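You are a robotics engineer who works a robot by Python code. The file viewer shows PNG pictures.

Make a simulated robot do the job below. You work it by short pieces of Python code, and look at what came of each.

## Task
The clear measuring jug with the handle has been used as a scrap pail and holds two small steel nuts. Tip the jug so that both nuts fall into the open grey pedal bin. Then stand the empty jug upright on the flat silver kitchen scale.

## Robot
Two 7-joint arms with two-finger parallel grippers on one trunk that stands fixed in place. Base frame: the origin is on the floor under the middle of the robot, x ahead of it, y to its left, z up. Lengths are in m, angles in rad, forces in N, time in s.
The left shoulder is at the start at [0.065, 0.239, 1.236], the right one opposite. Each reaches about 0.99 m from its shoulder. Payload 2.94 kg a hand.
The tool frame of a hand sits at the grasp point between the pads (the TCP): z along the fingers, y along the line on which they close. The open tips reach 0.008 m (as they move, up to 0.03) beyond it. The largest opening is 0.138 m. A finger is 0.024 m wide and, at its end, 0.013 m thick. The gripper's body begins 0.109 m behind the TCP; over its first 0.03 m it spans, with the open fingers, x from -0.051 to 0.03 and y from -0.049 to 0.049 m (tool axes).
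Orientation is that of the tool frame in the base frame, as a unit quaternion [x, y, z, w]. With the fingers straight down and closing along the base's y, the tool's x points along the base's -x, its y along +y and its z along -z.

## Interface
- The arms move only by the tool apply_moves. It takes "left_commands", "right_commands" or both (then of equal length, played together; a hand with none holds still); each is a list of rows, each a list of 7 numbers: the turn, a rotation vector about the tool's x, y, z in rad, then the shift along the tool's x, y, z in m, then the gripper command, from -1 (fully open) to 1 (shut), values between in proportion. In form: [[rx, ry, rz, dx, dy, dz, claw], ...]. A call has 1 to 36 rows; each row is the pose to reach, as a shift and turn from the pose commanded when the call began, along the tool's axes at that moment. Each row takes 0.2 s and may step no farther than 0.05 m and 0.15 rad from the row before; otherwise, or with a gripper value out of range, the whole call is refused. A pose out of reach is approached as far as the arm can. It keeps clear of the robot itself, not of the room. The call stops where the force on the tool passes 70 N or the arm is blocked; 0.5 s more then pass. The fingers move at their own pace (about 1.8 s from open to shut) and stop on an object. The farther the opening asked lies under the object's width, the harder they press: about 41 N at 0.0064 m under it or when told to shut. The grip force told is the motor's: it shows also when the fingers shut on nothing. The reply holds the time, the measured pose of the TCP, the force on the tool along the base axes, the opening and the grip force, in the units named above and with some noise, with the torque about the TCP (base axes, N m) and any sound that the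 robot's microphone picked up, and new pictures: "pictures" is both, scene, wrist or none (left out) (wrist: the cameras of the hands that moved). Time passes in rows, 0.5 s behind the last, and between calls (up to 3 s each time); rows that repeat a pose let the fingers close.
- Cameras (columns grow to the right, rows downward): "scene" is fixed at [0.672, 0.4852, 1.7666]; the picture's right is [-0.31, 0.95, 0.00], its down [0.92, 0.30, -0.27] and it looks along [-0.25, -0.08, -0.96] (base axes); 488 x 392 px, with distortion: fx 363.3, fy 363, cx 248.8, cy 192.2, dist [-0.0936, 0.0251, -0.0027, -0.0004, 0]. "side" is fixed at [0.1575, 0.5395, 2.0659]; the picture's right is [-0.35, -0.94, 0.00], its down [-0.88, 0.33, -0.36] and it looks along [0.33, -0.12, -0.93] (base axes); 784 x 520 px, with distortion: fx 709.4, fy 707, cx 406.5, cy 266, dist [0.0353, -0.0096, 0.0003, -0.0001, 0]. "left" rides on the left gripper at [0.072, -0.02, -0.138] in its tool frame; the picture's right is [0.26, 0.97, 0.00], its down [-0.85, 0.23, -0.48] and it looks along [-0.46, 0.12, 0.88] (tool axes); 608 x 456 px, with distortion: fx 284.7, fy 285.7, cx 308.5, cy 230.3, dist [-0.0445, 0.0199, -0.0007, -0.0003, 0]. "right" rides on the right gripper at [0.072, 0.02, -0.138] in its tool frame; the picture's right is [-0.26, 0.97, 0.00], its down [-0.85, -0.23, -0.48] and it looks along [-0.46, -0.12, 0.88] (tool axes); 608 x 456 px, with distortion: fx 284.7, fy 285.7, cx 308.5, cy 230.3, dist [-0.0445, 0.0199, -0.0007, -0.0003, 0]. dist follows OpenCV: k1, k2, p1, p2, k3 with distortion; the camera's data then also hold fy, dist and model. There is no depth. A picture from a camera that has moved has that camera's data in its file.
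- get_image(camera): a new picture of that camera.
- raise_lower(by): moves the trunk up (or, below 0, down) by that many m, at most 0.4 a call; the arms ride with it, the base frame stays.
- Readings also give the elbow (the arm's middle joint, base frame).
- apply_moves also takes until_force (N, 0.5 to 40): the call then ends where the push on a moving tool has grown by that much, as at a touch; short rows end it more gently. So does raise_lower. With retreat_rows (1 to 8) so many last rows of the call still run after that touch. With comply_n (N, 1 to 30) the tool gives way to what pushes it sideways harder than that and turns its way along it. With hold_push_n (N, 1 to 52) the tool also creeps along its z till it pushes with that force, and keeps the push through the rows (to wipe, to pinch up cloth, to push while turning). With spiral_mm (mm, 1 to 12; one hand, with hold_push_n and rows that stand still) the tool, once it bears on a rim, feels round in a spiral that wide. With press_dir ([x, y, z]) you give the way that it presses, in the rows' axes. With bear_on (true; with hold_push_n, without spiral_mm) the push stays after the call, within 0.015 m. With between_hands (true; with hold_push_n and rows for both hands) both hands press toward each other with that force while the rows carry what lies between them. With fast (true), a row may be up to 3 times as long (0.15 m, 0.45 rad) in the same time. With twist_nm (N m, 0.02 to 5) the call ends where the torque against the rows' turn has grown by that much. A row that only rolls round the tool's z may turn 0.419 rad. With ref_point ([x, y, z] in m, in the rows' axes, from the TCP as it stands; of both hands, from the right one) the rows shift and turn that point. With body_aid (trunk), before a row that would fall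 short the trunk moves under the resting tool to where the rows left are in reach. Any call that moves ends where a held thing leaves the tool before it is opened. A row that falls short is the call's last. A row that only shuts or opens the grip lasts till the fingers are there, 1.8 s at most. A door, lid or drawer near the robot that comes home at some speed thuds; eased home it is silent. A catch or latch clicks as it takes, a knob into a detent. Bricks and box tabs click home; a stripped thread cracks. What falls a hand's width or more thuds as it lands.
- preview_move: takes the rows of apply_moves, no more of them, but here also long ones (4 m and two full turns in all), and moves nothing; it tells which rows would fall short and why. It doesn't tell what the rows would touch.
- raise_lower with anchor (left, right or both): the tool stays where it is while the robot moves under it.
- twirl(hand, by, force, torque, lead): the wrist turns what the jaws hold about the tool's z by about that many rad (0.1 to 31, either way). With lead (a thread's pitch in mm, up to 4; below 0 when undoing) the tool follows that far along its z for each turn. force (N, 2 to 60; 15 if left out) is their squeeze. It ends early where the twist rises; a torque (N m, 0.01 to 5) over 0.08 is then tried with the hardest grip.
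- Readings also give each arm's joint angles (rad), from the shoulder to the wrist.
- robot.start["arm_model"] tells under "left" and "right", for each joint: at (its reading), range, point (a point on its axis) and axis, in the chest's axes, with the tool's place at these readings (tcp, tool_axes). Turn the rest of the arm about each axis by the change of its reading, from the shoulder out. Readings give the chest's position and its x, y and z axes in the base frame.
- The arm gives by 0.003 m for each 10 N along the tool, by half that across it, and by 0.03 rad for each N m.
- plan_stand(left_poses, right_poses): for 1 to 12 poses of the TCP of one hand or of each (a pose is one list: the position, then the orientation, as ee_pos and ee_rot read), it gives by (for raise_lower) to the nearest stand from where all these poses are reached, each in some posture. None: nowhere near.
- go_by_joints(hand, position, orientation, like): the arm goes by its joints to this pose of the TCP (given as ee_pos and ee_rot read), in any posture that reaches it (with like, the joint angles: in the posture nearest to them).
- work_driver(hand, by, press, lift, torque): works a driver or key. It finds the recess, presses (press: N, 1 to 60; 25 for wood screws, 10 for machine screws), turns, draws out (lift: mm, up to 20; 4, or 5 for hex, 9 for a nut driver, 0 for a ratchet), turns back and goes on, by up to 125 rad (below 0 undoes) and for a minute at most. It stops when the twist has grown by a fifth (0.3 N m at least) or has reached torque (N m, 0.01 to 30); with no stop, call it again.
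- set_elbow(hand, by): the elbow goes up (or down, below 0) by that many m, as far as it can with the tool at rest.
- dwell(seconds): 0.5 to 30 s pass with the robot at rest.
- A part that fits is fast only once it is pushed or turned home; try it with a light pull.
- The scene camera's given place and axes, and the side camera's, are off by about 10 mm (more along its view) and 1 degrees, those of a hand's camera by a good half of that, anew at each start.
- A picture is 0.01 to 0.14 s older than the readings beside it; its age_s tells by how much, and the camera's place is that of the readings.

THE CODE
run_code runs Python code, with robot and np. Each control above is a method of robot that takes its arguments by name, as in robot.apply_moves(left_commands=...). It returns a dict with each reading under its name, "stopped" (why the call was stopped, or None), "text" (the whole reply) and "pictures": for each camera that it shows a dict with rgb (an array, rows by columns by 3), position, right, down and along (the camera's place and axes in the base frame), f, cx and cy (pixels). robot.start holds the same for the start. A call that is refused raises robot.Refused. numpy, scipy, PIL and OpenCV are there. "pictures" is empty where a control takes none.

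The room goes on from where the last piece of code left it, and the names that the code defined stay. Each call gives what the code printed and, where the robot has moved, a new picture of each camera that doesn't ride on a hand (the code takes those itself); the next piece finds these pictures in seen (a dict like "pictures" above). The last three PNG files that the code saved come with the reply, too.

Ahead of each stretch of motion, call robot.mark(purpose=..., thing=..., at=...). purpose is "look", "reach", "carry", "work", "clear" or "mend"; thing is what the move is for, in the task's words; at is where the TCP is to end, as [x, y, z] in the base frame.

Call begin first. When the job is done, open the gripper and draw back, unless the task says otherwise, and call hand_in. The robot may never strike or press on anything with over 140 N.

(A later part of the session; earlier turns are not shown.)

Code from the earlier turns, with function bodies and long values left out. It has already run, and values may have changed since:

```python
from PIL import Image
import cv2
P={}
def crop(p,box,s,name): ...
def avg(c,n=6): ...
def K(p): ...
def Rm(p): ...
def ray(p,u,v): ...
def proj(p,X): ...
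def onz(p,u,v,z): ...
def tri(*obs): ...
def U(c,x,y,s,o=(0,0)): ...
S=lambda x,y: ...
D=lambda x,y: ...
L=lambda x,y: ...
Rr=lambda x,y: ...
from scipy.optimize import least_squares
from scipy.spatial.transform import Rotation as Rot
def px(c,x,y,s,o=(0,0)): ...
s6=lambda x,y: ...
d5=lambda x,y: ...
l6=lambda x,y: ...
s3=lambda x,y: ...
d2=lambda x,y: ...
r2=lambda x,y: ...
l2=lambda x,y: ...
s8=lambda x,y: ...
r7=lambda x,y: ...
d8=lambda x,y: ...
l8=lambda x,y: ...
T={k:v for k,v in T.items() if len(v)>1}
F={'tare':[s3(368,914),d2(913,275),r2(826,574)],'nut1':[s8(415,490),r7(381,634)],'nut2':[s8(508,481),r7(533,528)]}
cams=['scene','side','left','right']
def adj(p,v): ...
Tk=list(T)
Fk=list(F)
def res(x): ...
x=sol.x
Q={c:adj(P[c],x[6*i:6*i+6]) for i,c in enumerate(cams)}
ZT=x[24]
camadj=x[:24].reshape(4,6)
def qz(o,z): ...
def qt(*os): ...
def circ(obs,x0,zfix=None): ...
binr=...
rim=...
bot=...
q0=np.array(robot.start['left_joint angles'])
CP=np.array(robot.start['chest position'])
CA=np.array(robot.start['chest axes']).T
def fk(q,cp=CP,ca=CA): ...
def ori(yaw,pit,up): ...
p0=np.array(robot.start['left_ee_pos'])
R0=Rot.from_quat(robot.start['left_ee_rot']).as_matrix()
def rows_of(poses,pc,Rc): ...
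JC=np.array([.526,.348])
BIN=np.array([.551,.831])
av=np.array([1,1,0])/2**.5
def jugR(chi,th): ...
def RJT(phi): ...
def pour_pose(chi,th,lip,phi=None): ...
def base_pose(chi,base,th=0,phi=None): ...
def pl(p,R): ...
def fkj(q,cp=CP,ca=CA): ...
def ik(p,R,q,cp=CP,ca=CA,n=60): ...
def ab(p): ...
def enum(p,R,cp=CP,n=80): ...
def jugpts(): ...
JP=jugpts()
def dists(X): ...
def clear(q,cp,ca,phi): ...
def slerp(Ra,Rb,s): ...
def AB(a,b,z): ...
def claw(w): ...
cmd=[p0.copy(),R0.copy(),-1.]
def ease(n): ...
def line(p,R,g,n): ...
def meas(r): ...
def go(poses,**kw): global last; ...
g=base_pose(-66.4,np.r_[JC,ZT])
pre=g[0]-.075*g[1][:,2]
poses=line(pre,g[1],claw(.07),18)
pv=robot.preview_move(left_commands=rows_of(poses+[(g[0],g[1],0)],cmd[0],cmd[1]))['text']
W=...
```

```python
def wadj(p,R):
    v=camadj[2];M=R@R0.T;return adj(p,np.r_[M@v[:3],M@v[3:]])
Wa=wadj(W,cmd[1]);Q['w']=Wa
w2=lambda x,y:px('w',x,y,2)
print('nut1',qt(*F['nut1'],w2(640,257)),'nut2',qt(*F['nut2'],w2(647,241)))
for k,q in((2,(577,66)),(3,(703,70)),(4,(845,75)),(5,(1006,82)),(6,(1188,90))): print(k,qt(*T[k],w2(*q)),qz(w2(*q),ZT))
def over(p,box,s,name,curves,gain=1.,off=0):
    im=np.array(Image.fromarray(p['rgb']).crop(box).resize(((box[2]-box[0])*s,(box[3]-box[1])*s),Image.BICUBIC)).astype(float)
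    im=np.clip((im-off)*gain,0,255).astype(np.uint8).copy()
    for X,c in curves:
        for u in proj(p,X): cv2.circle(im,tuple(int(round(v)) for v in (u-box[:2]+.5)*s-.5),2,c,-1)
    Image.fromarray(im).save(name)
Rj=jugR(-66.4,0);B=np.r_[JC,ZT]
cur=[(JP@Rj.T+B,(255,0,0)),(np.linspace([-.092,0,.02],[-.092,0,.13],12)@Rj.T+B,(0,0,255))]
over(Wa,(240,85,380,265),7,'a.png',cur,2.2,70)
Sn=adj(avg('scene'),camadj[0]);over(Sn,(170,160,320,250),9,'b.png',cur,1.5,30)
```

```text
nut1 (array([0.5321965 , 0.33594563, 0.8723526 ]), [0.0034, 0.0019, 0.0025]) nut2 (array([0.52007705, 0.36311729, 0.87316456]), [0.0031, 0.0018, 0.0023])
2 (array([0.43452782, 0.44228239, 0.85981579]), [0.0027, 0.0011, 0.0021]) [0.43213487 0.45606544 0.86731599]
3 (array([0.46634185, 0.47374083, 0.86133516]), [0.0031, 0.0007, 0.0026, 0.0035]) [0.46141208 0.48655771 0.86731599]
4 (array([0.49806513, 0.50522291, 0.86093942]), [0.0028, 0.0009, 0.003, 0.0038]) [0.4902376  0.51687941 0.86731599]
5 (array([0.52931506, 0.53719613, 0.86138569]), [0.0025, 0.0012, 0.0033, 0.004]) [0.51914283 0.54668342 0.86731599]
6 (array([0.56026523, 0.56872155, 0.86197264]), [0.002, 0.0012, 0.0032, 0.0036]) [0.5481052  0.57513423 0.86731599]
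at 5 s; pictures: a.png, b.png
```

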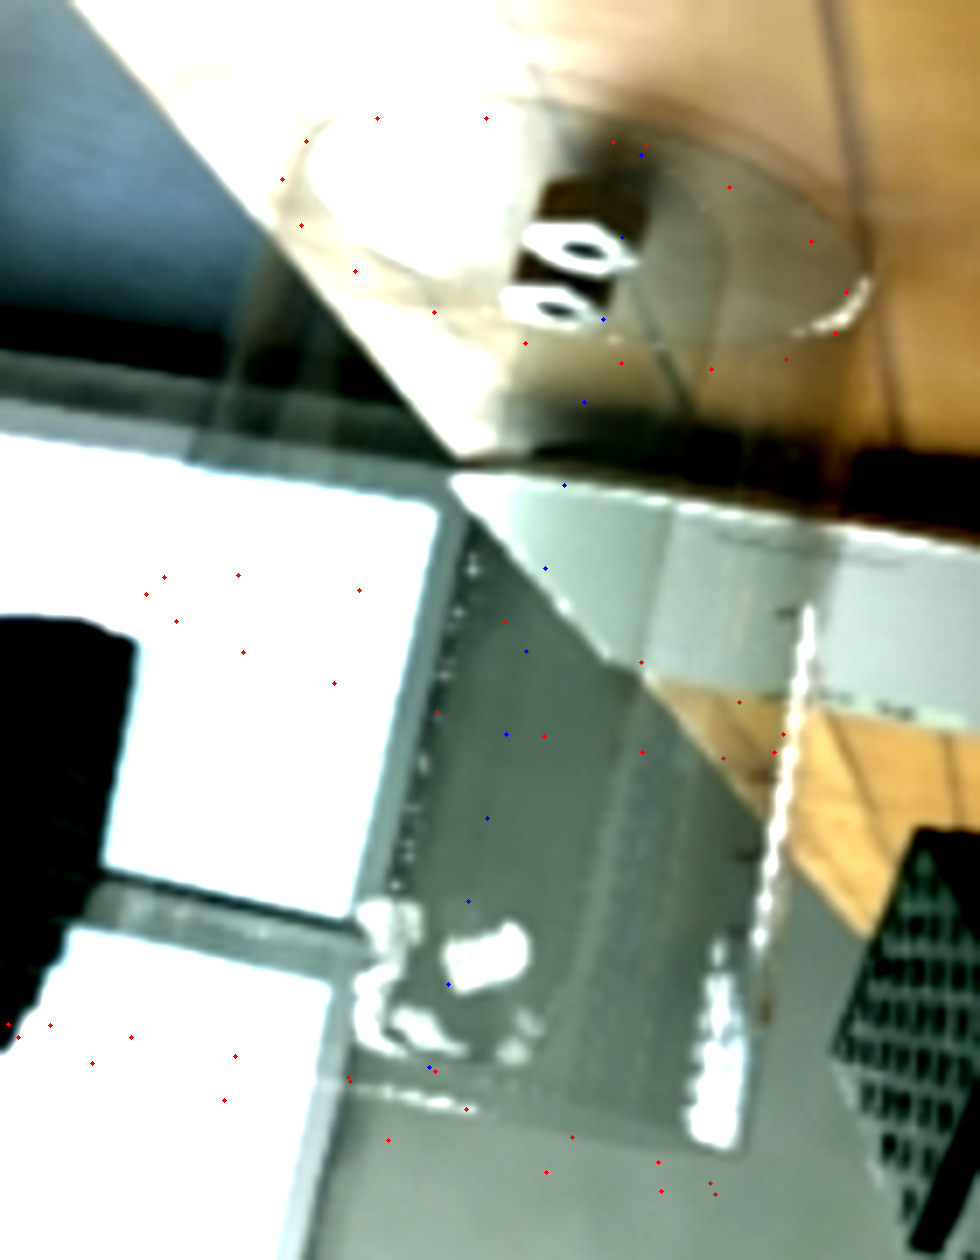

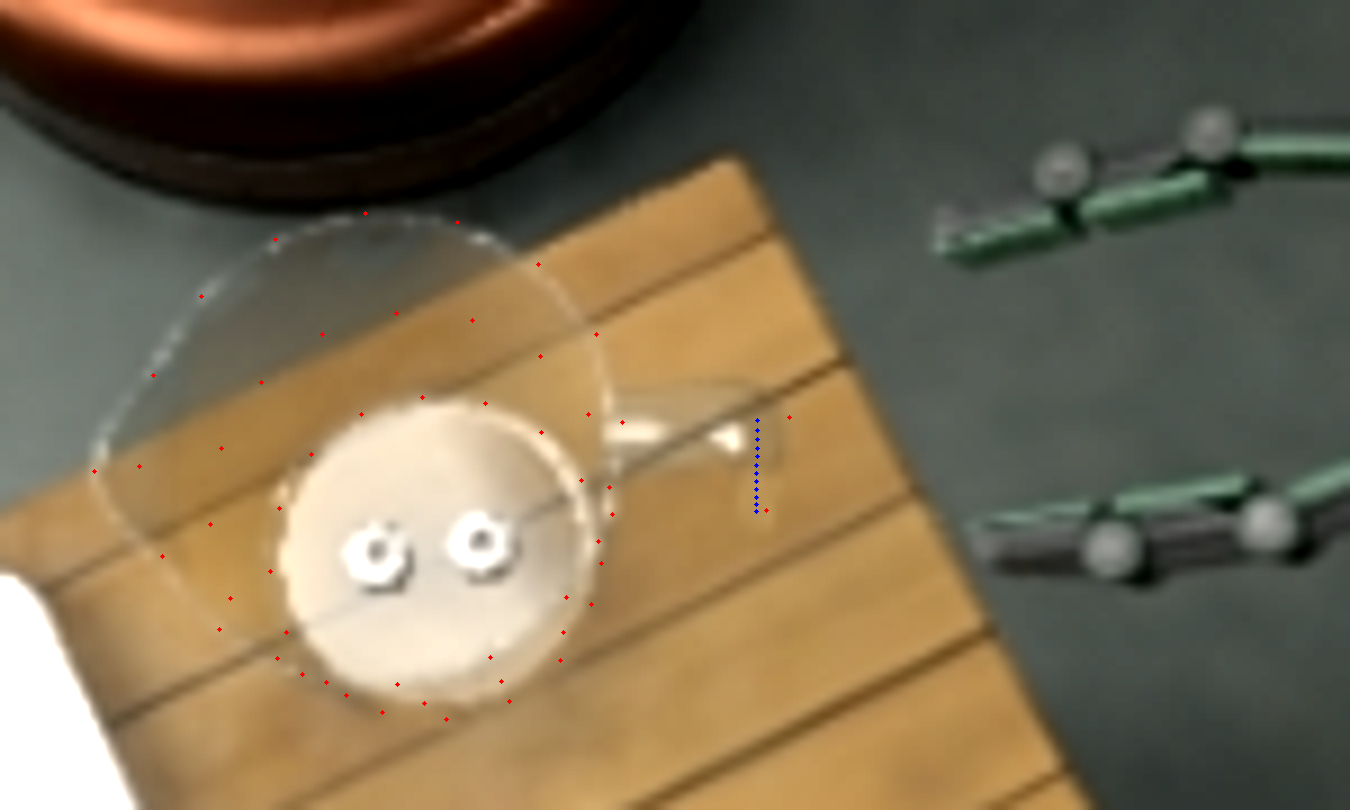

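```python
w7=lambda x,y:px('w',x,y,7,(240,85))
for k,q in((2,(577,66)),(3,(703,70)),(4,(845,75)),(5,(1006,82)),(6,(1188,90))):T[k].append(w2(*q))
T['j5'].append(w2(860,342));T['j5b'].append(w2(909,350));T['j6'].append(w2(974,360));T['j6b'].append(w2(1031,369))
F['nut1'].append(w7(555,308));F['nut2'].append(w7(582,249))
Rw=cmd[1].copy()
def mkQ(x):
    Q={c:adj(P[c],x[6*i:6*i+6]) for i,c in enumerate(cams)};M=Rw@R0.T
    Q['w']=adj(W,np.r_[M@x[12:15],M@x[15:18]]);return Q
def res(x):
    Q=mkQ(x);r=[]
    for i,c in enumerate(cams):
        s=1 if i<2 else .55
        r+=list(x[6*i:6*i+3]/(.011*s))+list(x[6*i+3:6*i+6]/(.007*s))
    j=25
    for k in Tk:
        X=[x[j],x[j+1],x[24]];j+=2
        for o in T[k]: r+=list((proj(Q[o[0]],X)[0]-o[1:])/(.8 if o[0]=='w' else .5))
    for k in Fk:
        X=x[j:j+3];j+=3
        for o in F[k]: r+=list((proj(Q[o[0]],X)[0]-o[1:])/.4)
    return np.array(r)
sol=least_squares(res,x);x=sol.x;Q=mkQ(x);ZT=x[24];camadj=x[:24].reshape(4,6)
print(camadj.round(4),ZT,np.sqrt(np.mean(sol.fun[24:]**2)),x[-9:].reshape(3,3))
print('bin',circ(binr,[.5,.8,.1,.3]));print('rim',circ(rim,[.53,.36,.06,1.]));print('bottom',circ(bot,[.53,.36,.045,.86]))
print('spout',qt(s8(163,420),r7(545,1000)))
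print('handle top out',qt(s8(775,385),d8(160,860)))
print('handle low',qt(s8(752,440),px('left',700,275,8,(70,220)),w7(640,180)))
print('handle root',qt(s8(622,385),d8(325,690)))
SC=np.array([qz(s3(*q),x[-7]) for q in [(285,775),(515,662),(597,842),(362,958)]]);print(SC,SC.mean(0))
for q in((430,760),(620,790),(475,560),(665,590),(640,180),(450,1060)):
    o,d=ray(Q['w'],*w7(*q)[1:]);oj=Rj.T@(o-np.r_[JC,ZT]);dj=Rj.T@d;print(q,(oj+dj*(-.092-oj[0])/dj[0]).round(4))
for q in((938,245),(975,535)):print('tip',cmd[1].T@(qz(px('scene',*q,9,(170,160)),.985)-cmd[0]))
```

```text
[[-0.0103 -0.0023 -0.0003 -0.0008  0.001   0.0154]
 [-0.0065 -0.0018  0.0131 -0.0006 -0.0033 -0.0052]
 [ 0.0005  0.0024 -0.0159  0.0051 -0.0007  0.0011]
 [ 0.0017  0.0017 -0.0051  0.0048  0.0002 -0.009 ]] 0.860884703449333 0.5982374364503866 [[0.80154032 0.19575721 0.87924585]
 [0.53590708 0.33282413 0.87329178]
 [0.52404526 0.3600289  0.87358689]]
bin (array([0.5596, 0.8341, 0.1206, 0.3421]), np.float64(0.0059))
rim (array([0.5311, 0.3463, 0.058 , 1.0053]), np.float64(0.0021))
bottom (array([0.5307, 0.3469, 0.046 , 0.8646]), np.float64(0.0021))
spout (array([0.55889452, 0.28216928, 1.0044927 ]), [0.0002, 0.0002])
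handle top out (array([0.49152049, 0.43815619, 0.97505411]), [0.0008, 0.0008])
handle low (array([0.49182785, 0.42998989, 0.89296779]), [0.001, 0.0012, 0.0003])
handle root (array([0.50854481, 0.39788012, 0.9932911 ]), [0.0001, 0.0001])
[[0.71923537 0.08453433 0.87924585]
 [0.56792915 0.23581803 0.87924585]
 [0.6868647  0.35279212 0.87924585]
 [0.83442762 0.20332494 0.87924585]] [0.70211421 0.21911736 0.87924585]
(430, 760) [-0.092  -0.0074  0.1046]
(620, 790) [-0.092   0.015   0.1028]
(475, 560) [-0.092  -0.0074  0.0811]
(665, 590) [-0.092  0.015  0.079]
(640, 180) [-0.092   0.0015  0.0336]
(450, 1060) [-0.092   0.0026  0.1377]
tip [-0.0083202  -0.03832245  0.02594466]
tip [-0.00813333  0.03708992  0.0255779 ]
at 5 s; pictures: none, as the robot has not moved
```

```python
JC=np.array([.531,.3466]);BIN=np.array([.558,.834]);tJ=np.array([-.102,0,.09]);LIP=np.array([.07,0,.144])
g=base_pose(-66.4,np.r_[JC,ZT])
robot.mark(purpose='reach',thing='the measuring jug (its handle)',at=list(map(float,g[0])))
poses=line(g[0],g[1],claw(.05),7)+[(g[0],g[1],1.)]
go(poses)
W2=avg('left');crop(W2,(0,0,608,456),2,'a.png')
crop(avg('scene'),(170,160,320,250),8,'b.png')
```

```text
time_s: 7.8
left_ee_pos: [0.4902, 0.4401, 0.9517]
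left_ee_rot: [0.466, 0.714, -0.289, 0.436]
left_force: [-0.8, -0.5, -0.5]
left_moment: [0.03, -0.04, -0.02]
left_finger_gap: 0.0218
left_grasp_force: 40.8
left_joint angles: [1.84, 0.738, 2.557, 1.81, 1.403, 1.857, 0.016]
left_elbow: [0.4031, 0.3891, 1.3172]
right_ee_pos: [0.5033, 0.0831, 1.1509]
right_ee_rot: [0.0, 1.0, 0.0, -0.002]
right_force: [-0.5, 0.1, 1.0]
right_moment: [-0.02, 0.02, 0.03]
right_finger_gap: 0.1381
right_grasp_force: 0.1
right_joint angles: [1.92, 0.524, -1.262, 1.319, -1.269, 1.709, -1.909]
right_elbow: [0.424, -0.2503, 1.3501]
left joints allow a turn about the tool's z of: [2.967, -2.967]
trunk travel left (down, up): [-0.377, 0.357]
chest position: [0.0253, 0.0006, 1.2033]
chest axes: [[0.9975, 0.0, -0.0706], [0.0, 1.0, -0.0003], [0.0706, 0.0003, 0.9975]]
err [0.     0.     0.0008] [-0.0035  0.0054 -0.0015]
at 8 s; pictures: scene, side, a.png, b.png
```

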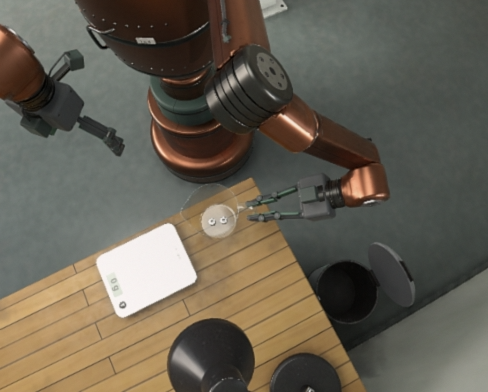

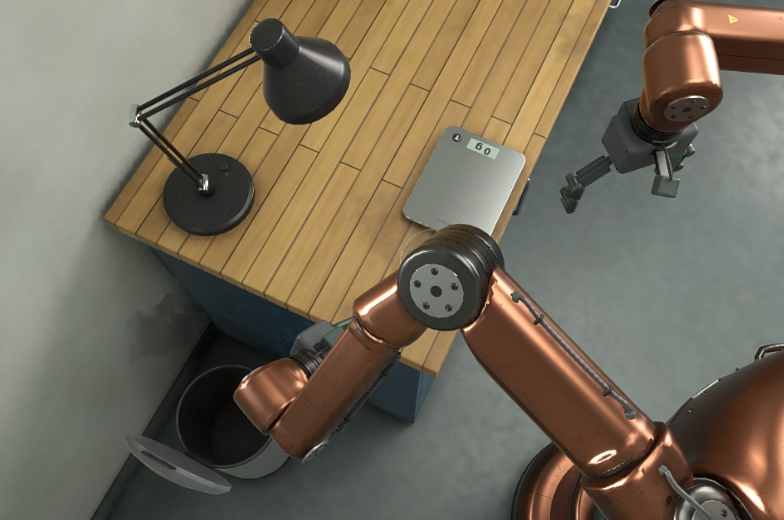

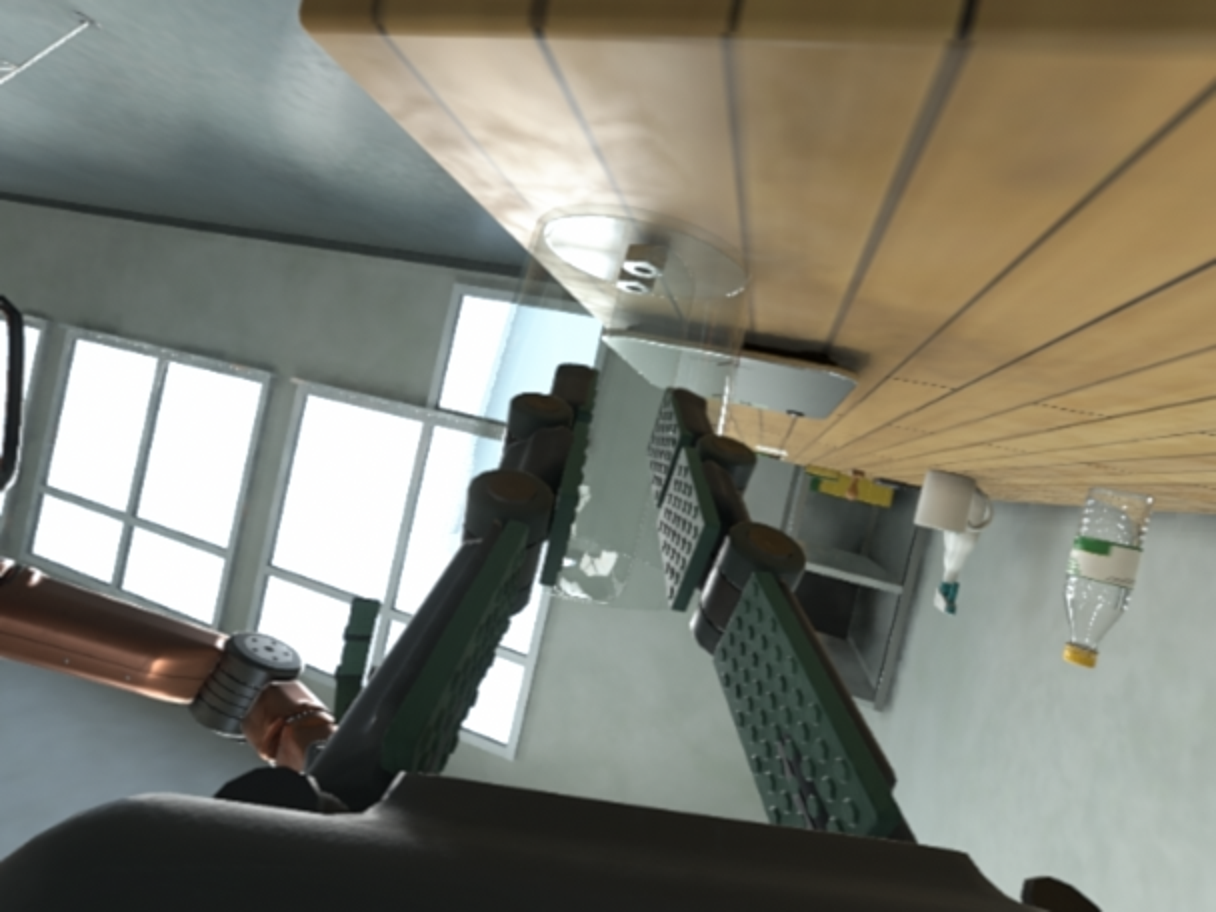

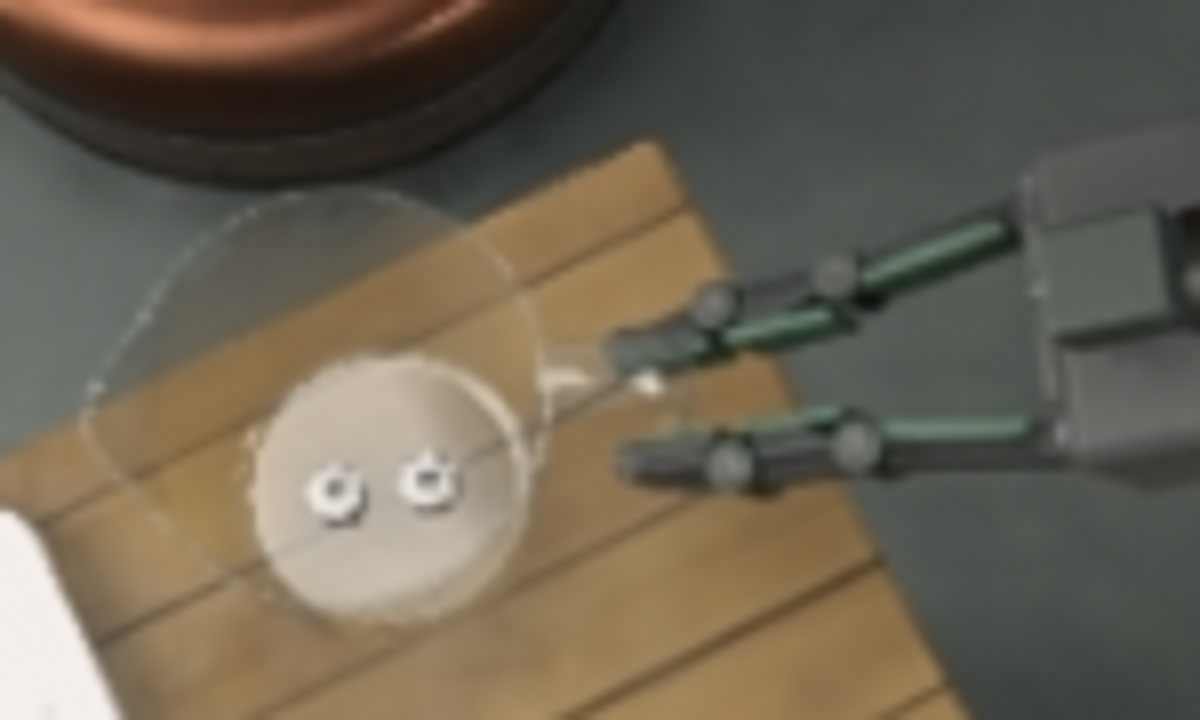

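```python
up=base_pose(-66.4,np.r_[JC,ZT+.045])
robot.mark(purpose='carry',thing='the measuring jug',at=list(map(float,up[0])))
go(line(up[0],up[1],1.,5))
W3=avg('left')
Image.fromarray(np.hstack([W2['rgb'][80:320,220:420],W3['rgb'][80:320,220:420]])).resize((1600,960),Image.BICUBIC).save('a.png')
```

```text
time_s: 9.3
left_ee_pos: [0.4914, 0.4402, 0.995]
left_ee_rot: [0.465, 0.714, -0.289, 0.436]
left_force: [0.1, -0.2, -0.1]
left_moment: [-0.04, 0.01, 0.0]
left_finger_gap: 0.0225
left_grasp_force: 0.0
left_joint angles: [1.932, 0.73, 2.478, 1.847, 1.36, 1.89, 0.049]
left_elbow: [0.3955, 0.3768, 1.3491]
right_ee_pos: [0.5033, 0.0832, 1.1508]
right_ee_rot: [0.0, 1.0, 0.0, -0.002]
right_force: [0.1, -0.1, -0.3]
right_moment: [0.0, 0.0, -0.04]
right_finger_gap: 0.1381
right_grasp_force: 0.0
right_joint angles: [1.92, 0.524, -1.262, 1.319, -1.269, 1.709, -1.909]
right_elbow: [0.424, -0.2503, 1.3501]
left joints allow a turn about the tool's z of: [2.967, -2.967]
trunk travel left (down, up): [-0.377, 0.357]
chest position: [0.0253, 0.0007, 1.2033]
chest axes: [[0.9975, 0.0, -0.0706], [0.0, 1.0, -0.0004], [0.0706, 0.0004, 0.9975]]
err [ 0.0012  0.0001 -0.0009] [-0.0043  0.006  -0.    ]
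at 10 s; pictures: scene, side, a.png
```

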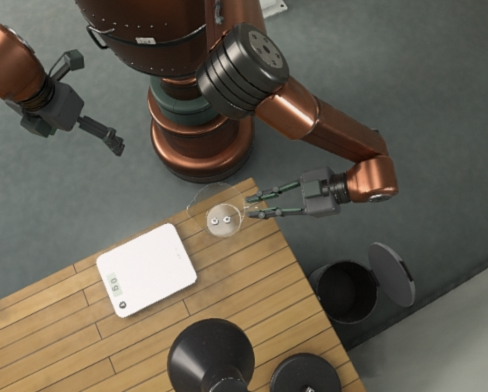

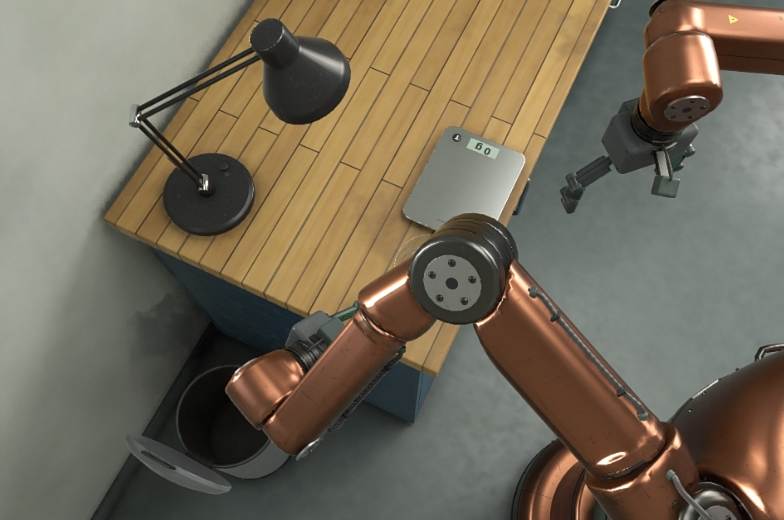

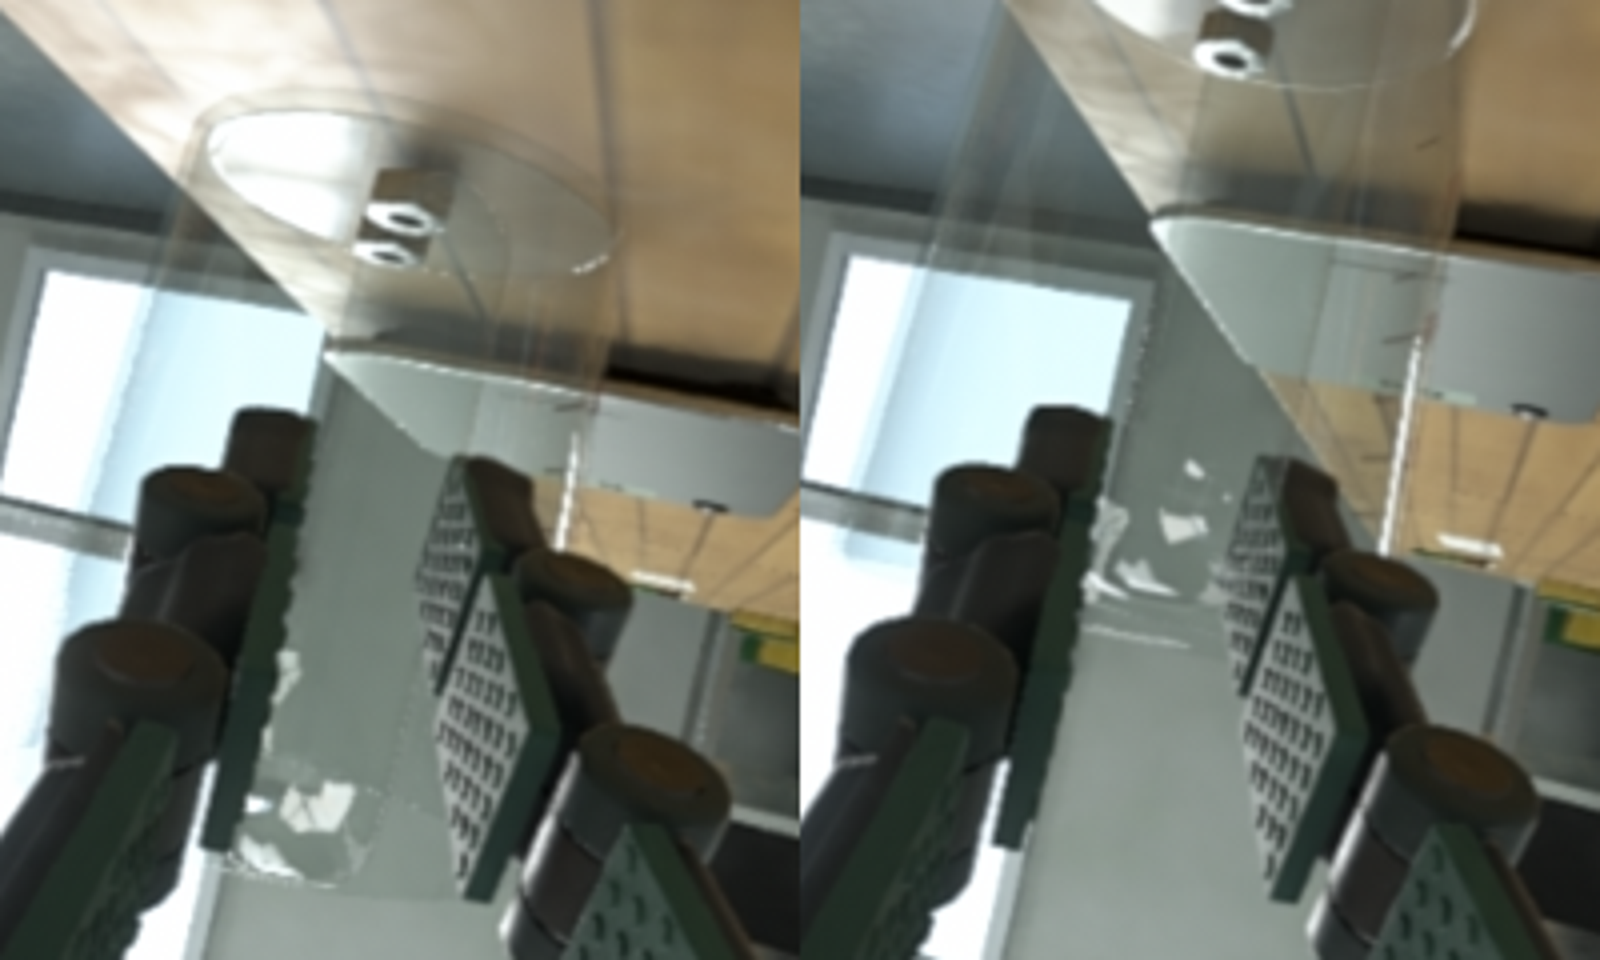

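```python
print(cmd[2],last['stopped'])
r=robot.get_image(camera='scene');print(r['text']);print({k:v for k,v in r.items() if k not in('pictures','text')})
S4=avg('scene');R4=avg('right');W4=avg('left')
crop(S4,(170,160,320,250),8,'a.png');crop(R4,(440,0,608,200),6,'b.png');crop(W4,(0,0,608,456),2,'c.png')
```

```text
1.0 None
taken
{'stopped': None, 'taken': ''}
at 10 s; pictures: a.png, b.png, c.png
```

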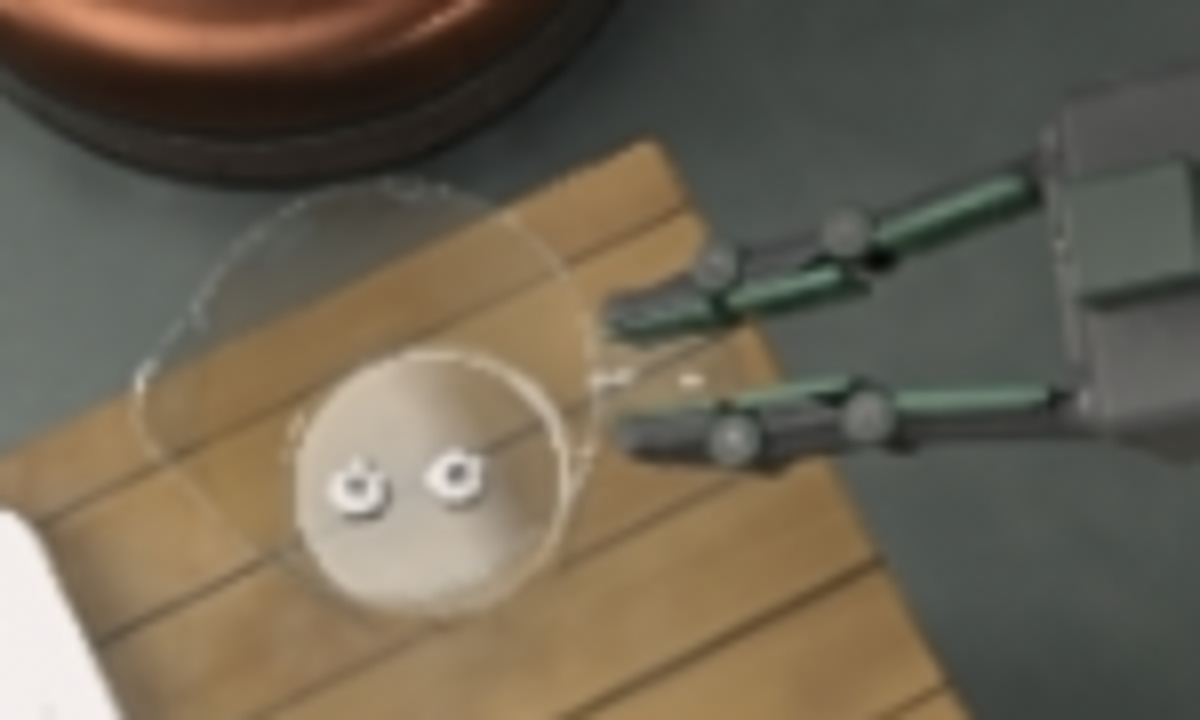

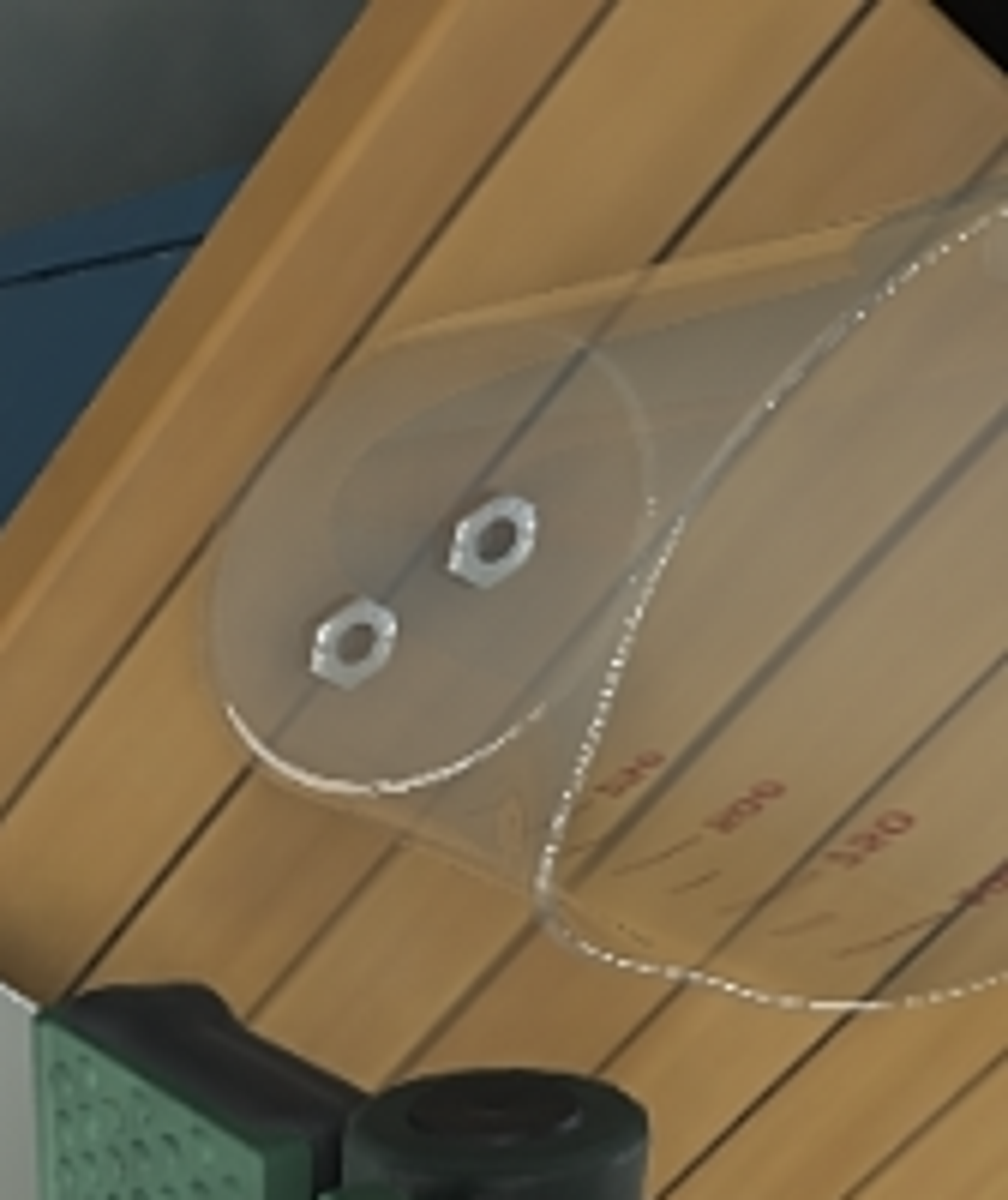

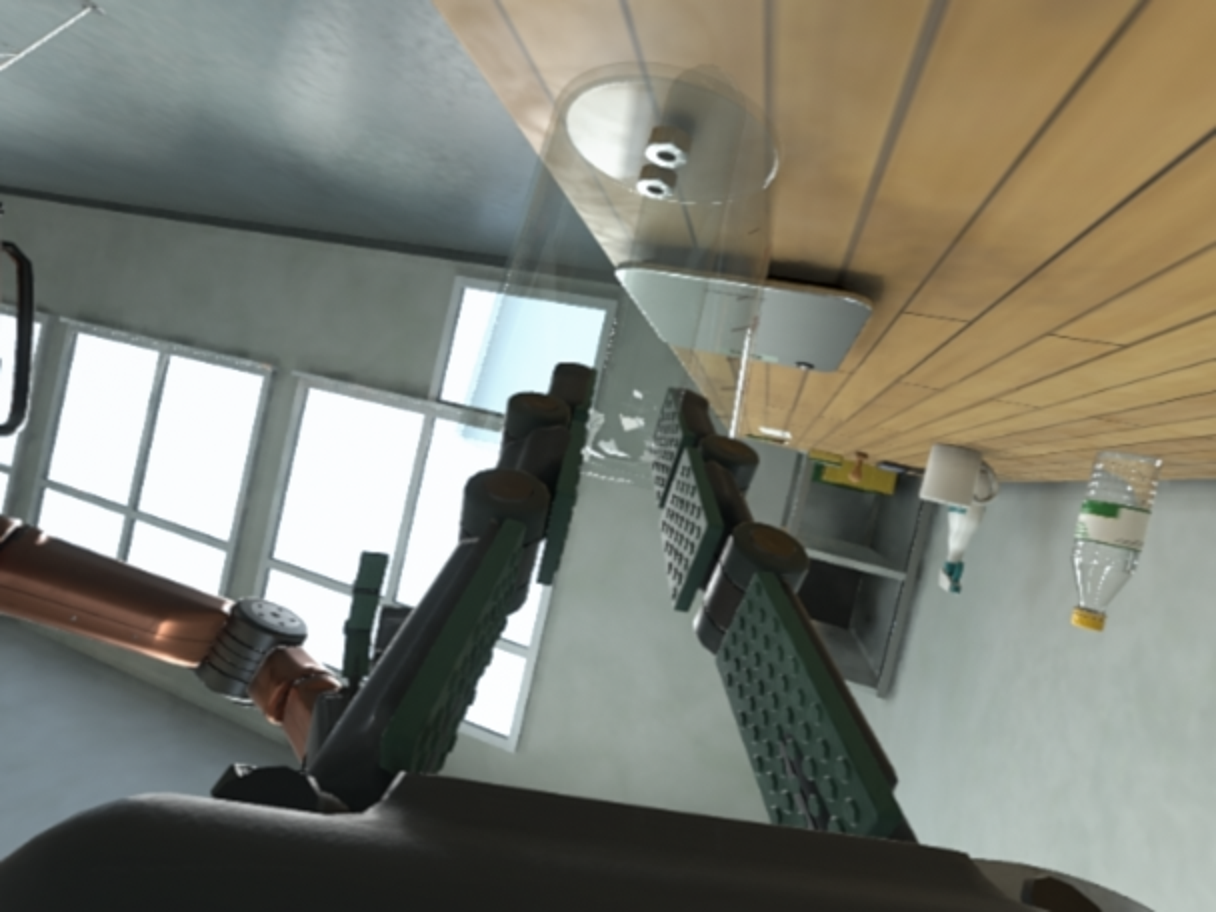

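```python
t8=lambda x,y:px('scene',x,y,8,(170,160)); r6=lambda x,y:px('right',x,y,6,(440,0))
rim2=[t8(400,180),t8(300,203),t8(500,210),t8(565,275),t8(597,380),t8(580,455),r6(770,405),r6(860,315),r6(960,240),r6(850,1005),r6(950,995)]
bot2=[t8(297,485),t8(435,350),t8(570,470),t8(435,617),r6(370,790),r6(235,715),r6(540,712),r6(652,500)]
c1=circ(rim2,[.53,.36,.06,1.]);c2=circ(bot2,[.53,.36,.045,.86]);sp=qt(t8(137,402),r6(550,922));print(c1,c2,sp)
JC2=(c1[0][:2]+c2[0][:2])/2;d=sp[0][:2]-JC2;print(JC2,np.degrees(np.arctan2(d[1],d[0])))
Q['w4']=wadj(W4,cmd[1]);Rj=jugR(-66.4,0)
for q in((612,330),(690,350),(705,68),(590,440),(660,450)):
    o,d=ray(Q['w4'],*w2(*q)[1:]);oj=Rj.T@(o-np.r_[JC2,ZT]);dj=Rj.T@d;print(q,(oj+dj*(-.092-oj[0])/dj[0]).round(4))
B=np.r_[JC2,ZT];JP=jugpts()
cur=[(JP@Rj.T+B,(255,0,0))]+[(np.linspace([-.092,y,.035],[-.092,y,.13],12)@Rj.T+B,(0,0,255)) for y in(-.011,.011)]
over(Q['w4'],(230,20,410,260),5,'a.png',cur,1.8,60)
```

```text
(array([0.5239, 0.3584, 0.0578, 1.0072]), np.float64(0.0007)) (array([0.5244, 0.3599, 0.045 , 0.8659]), np.float64(0.0023)) (array([0.55103239, 0.29430509, 1.00629395]), [0.0013, 0.0013])
[0.52415 0.35915] -67.48284427606119
(612, 330) [-0.092  -0.0111  0.1059]
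(690, 350) [-0.092   0.0106  0.1059]
(705, 68) [-0.092  -0.0025  0.0312]
(590, 440) [-0.092  -0.0103  0.1355]
(660, 450) [-0.092   0.0087  0.1339]
at 10 s; pictures: a.png
```

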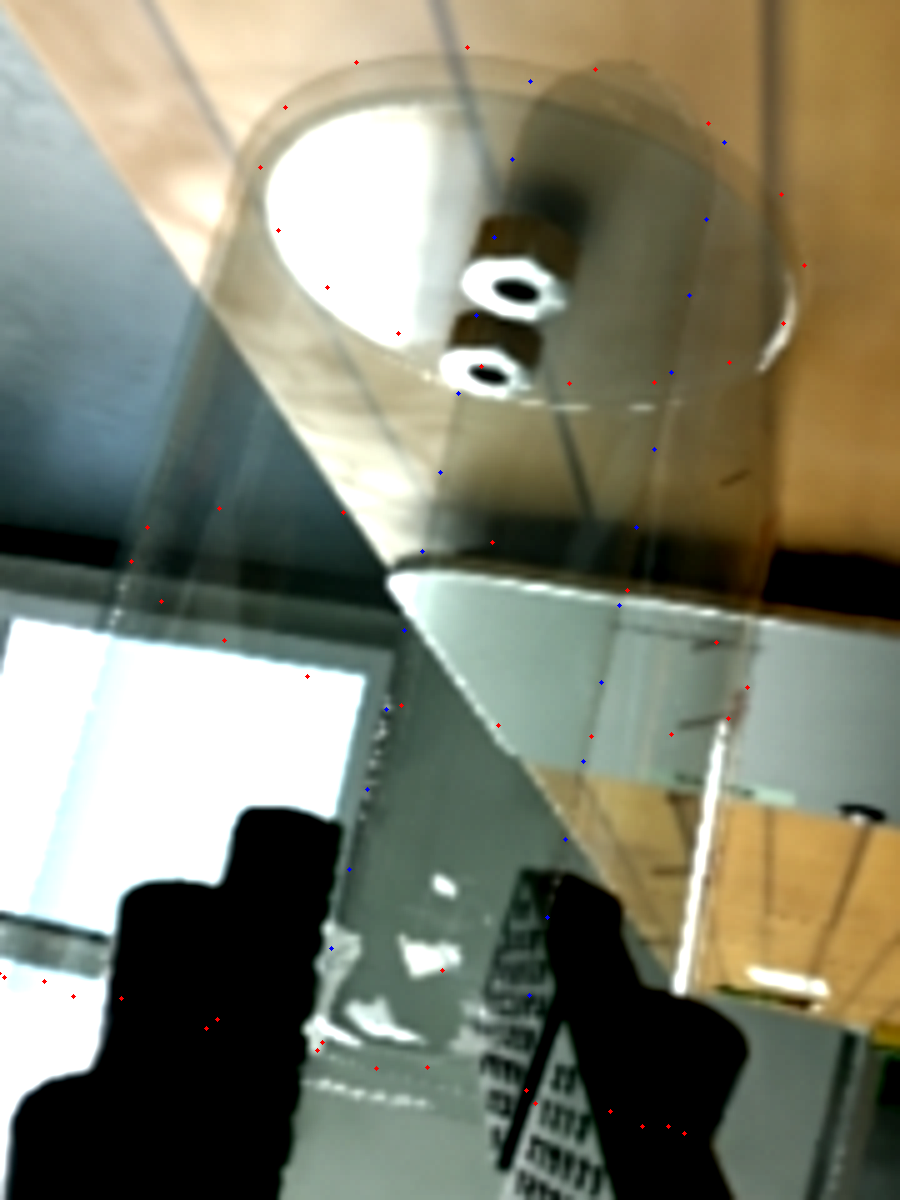

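```python
g=base_pose(-66.8,np.r_[JC2,ZT])
robot.mark(purpose='mend',thing='the measuring jug (grip its handle anew)',at=list(map(float,g[0])))
o=claw(.05)
poses=[(cmd[0].copy(),cmd[1].copy(),o)]+[(p,R,o) for p,R,_ in line(g[0],g[1],o,5)]
go(poses)
W5=avg('left');Q['w5']=wadj(W5,cmd[1])
over(Q['w5'],(220,70,420,330),4,'a.png',cur,1.6,50)
over(adj(avg('scene'),camadj[0]),(170,160,320,250),8,'b.png',cur,1.3,20)
```

```text
time_s: 11.9
left_ee_pos: [0.4835, 0.452, 0.9501]
left_ee_rot: [0.469, 0.713, -0.287, 0.436]
left_force: [-0.6, 0.1, 0.3]
left_moment: [0.01, 0.02, -0.03]
left_finger_gap: 0.0501
left_grasp_force: 0.0
left_joint angles: [1.822, 0.759, 2.545, 1.787, 1.388, 1.869, 0.005]
left_elbow: [0.3975, 0.3985, 1.31]
right_ee_pos: [0.5033, 0.083, 1.151]
right_ee_rot: [0.0, 1.0, 0.0, -0.002]
right_force: [0.1, 0.3, 0.5]
right_moment: [-0.04, -0.01, -0.02]
right_finger_gap: 0.1381
right_grasp_force: 0.0
right_joint angles: [1.92, 0.524, -1.262, 1.319, -1.269, 1.709, -1.909]
right_elbow: [0.424, -0.2503, 1.3501]
left joints allow a turn about the tool's z of: [2.967, -2.967]
trunk travel left (down, up): [-0.377, 0.357]
chest position: [0.0252, 0.0006, 1.2033]
chest axes: [[0.9975, 0.0, -0.0706], [0.0, 1.0, -0.0003], [0.0706, 0.0003, 0.9975]]
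err [-0.0005 -0.0009 -0.0008] [0.0014 0.0009 0.002 ]
at 12 s; pictures: scene, side, a.png, b.png
```

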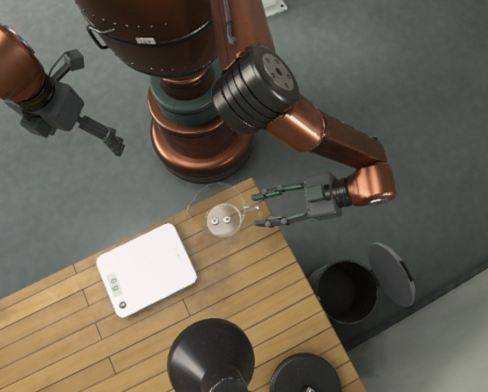

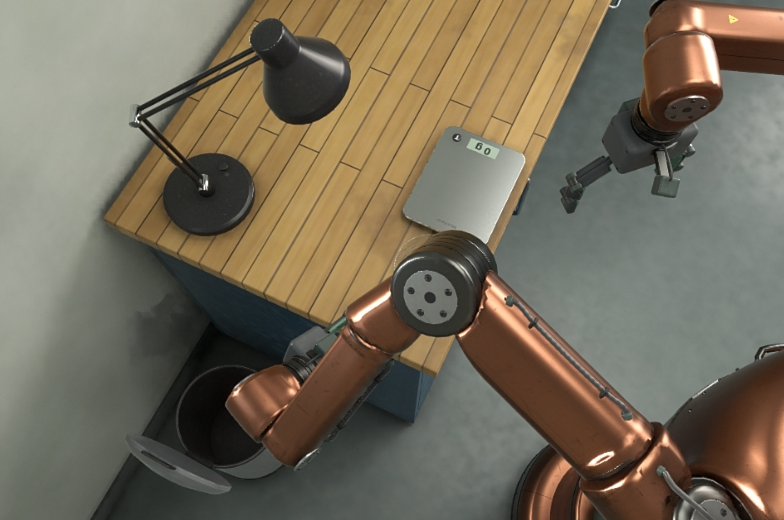

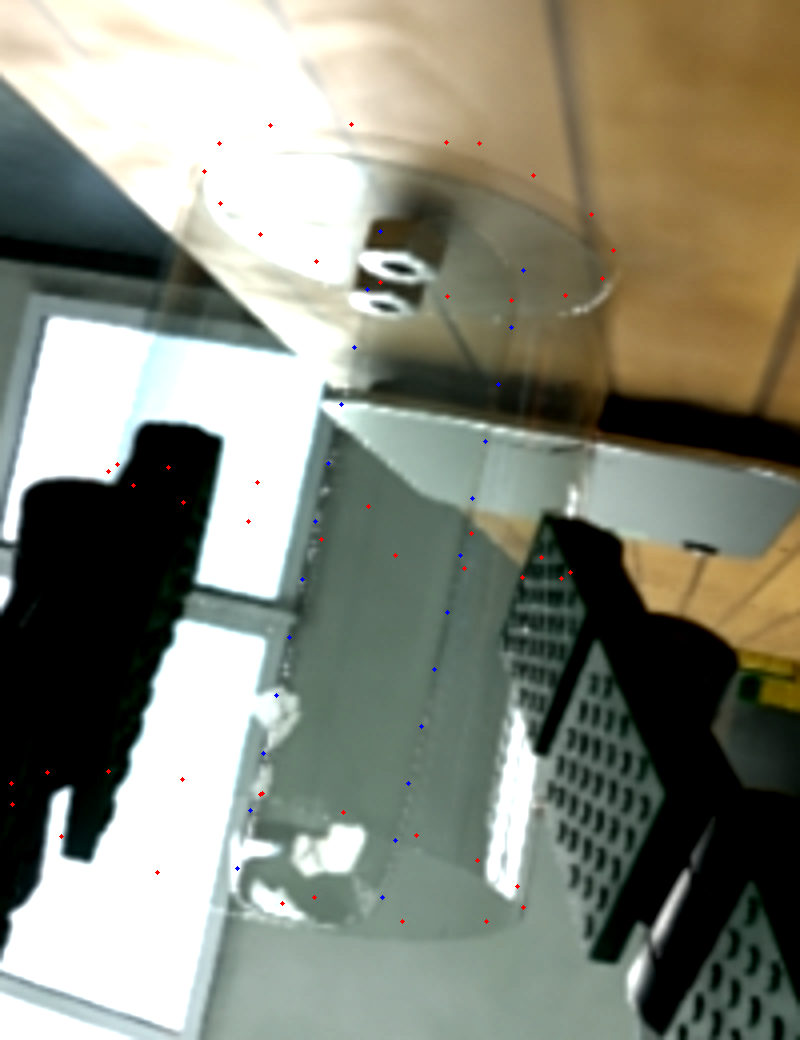

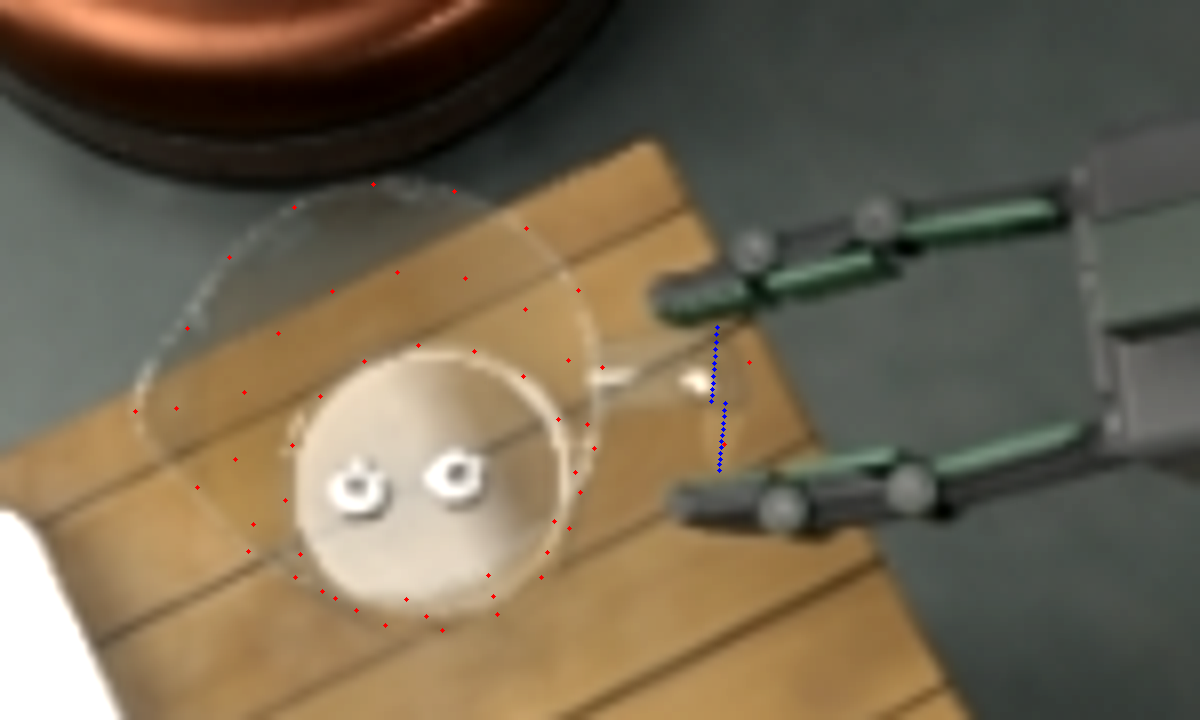

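```python
r=go([(g[0],g[1],1.)]*2)
W6=avg('left');gp=meas(r)
if r['left_grasp_force']>30:
    up=base_pose(-66.8,np.r_[JC2,ZT+.035])
    robot.mark(purpose='carry',thing='the measuring jug',at=list(map(float,up[0])))
    go(line(up[0],up[1],1.,6))
    W7=avg('left')
    Image.fromarray(np.hstack([W6['rgb'][80:320,220:420],W7['rgb'][80:320,220:420]])).resize((1600,960),Image.BICUBIC).save('a.png')
```

```text
time_s: 13.3
left_ee_pos: [0.4831, 0.4523, 0.95]
left_ee_rot: [0.469, 0.713, -0.286, 0.436]
left_force: [0.1, -0.4, -0.1]
left_mean force: [-0.08, -0.12, -0.3]
left_moment: [0.02, -0.01, 0.0]
left_finger_gap: 0.0216
left_grasp_force: 41.0
left_joint angles: [1.822, 0.759, 2.545, 1.787, 1.388, 1.869, 0.005]
left_elbow: [0.3975, 0.3985, 1.31]
right_ee_pos: [0.5033, 0.0831, 1.1509]
right_ee_rot: [0.0, 1.0, 0.0, -0.002]
right_force: [0.1, 0.4, 0.4]
right_mean force: [-0.05, 0.03, -0.04]
right_moment: [0.01, -0.03, 0.01]
right_finger_gap: 0.1381
right_grasp_force: 0.1
right_joint angles: [1.92, 0.524, -1.262, 1.319, -1.269, 1.709, -1.909]
right_elbow: [0.424, -0.2503, 1.3501]
left joints allow a turn about the tool's z of: [2.967, -2.967]
trunk travel left (down, up): [-0.377, 0.357]
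chest position: [0.0252, 0.0006, 1.2033]
chest axes: [[0.9975, 0.0, -0.0706], [0.0, 1.0, -0.0003], [0.0706, 0.0003, 0.9975]]
err [-0.0009 -0.0006 -0.0009] [0.0029 0.     0.0029]
time_s: 15.1
left_ee_pos: [0.4839, 0.4541, 0.9854]
left_ee_rot: [0.47, 0.71, -0.29, 0.437]
left_force: [-0.2, -0.4, -2.5]
left_moment: [0.19, 0.04, -0.02]
left_finger_gap: 0.0216
left_grasp_force: 41.0
left_joint angles: [1.892, 0.756, 2.484, 1.806, 1.349, 1.902, 0.03]
left_elbow: [0.3979, 0.3889, 1.3361]
right_ee_pos: [0.5034, 0.0832, 1.1508]
right_ee_rot: [0.0, 1.0, 0.0, -0.002]
right_force: [-0.3, 0.3, 0.2]
right_moment: [0.0, 0.01, 0.0]
right_finger_gap: 0.1381
right_grasp_force: 0.0
right_joint angles: [1.92, 0.524, -1.262, 1.319, -1.269, 1.709, -1.909]
right_elbow: [0.424, -0.2503, 1.3501]
left joints allow a turn about the tool's z of: [2.967, -2.967]
trunk travel left (down, up): [-0.377, 0.357]
chest position: [0.0254, 0.0007, 1.2033]
chest axes: [[0.9975, 0.0, -0.0707], [0.0, 1.0, -0.0004], [0.0707, 0.0004, 0.9975]]
err [-0.0001  0.0012 -0.0005] [-0.0046 -0.0009 -0.0042]
at 15 s; pictures: scene, side, a.png
```

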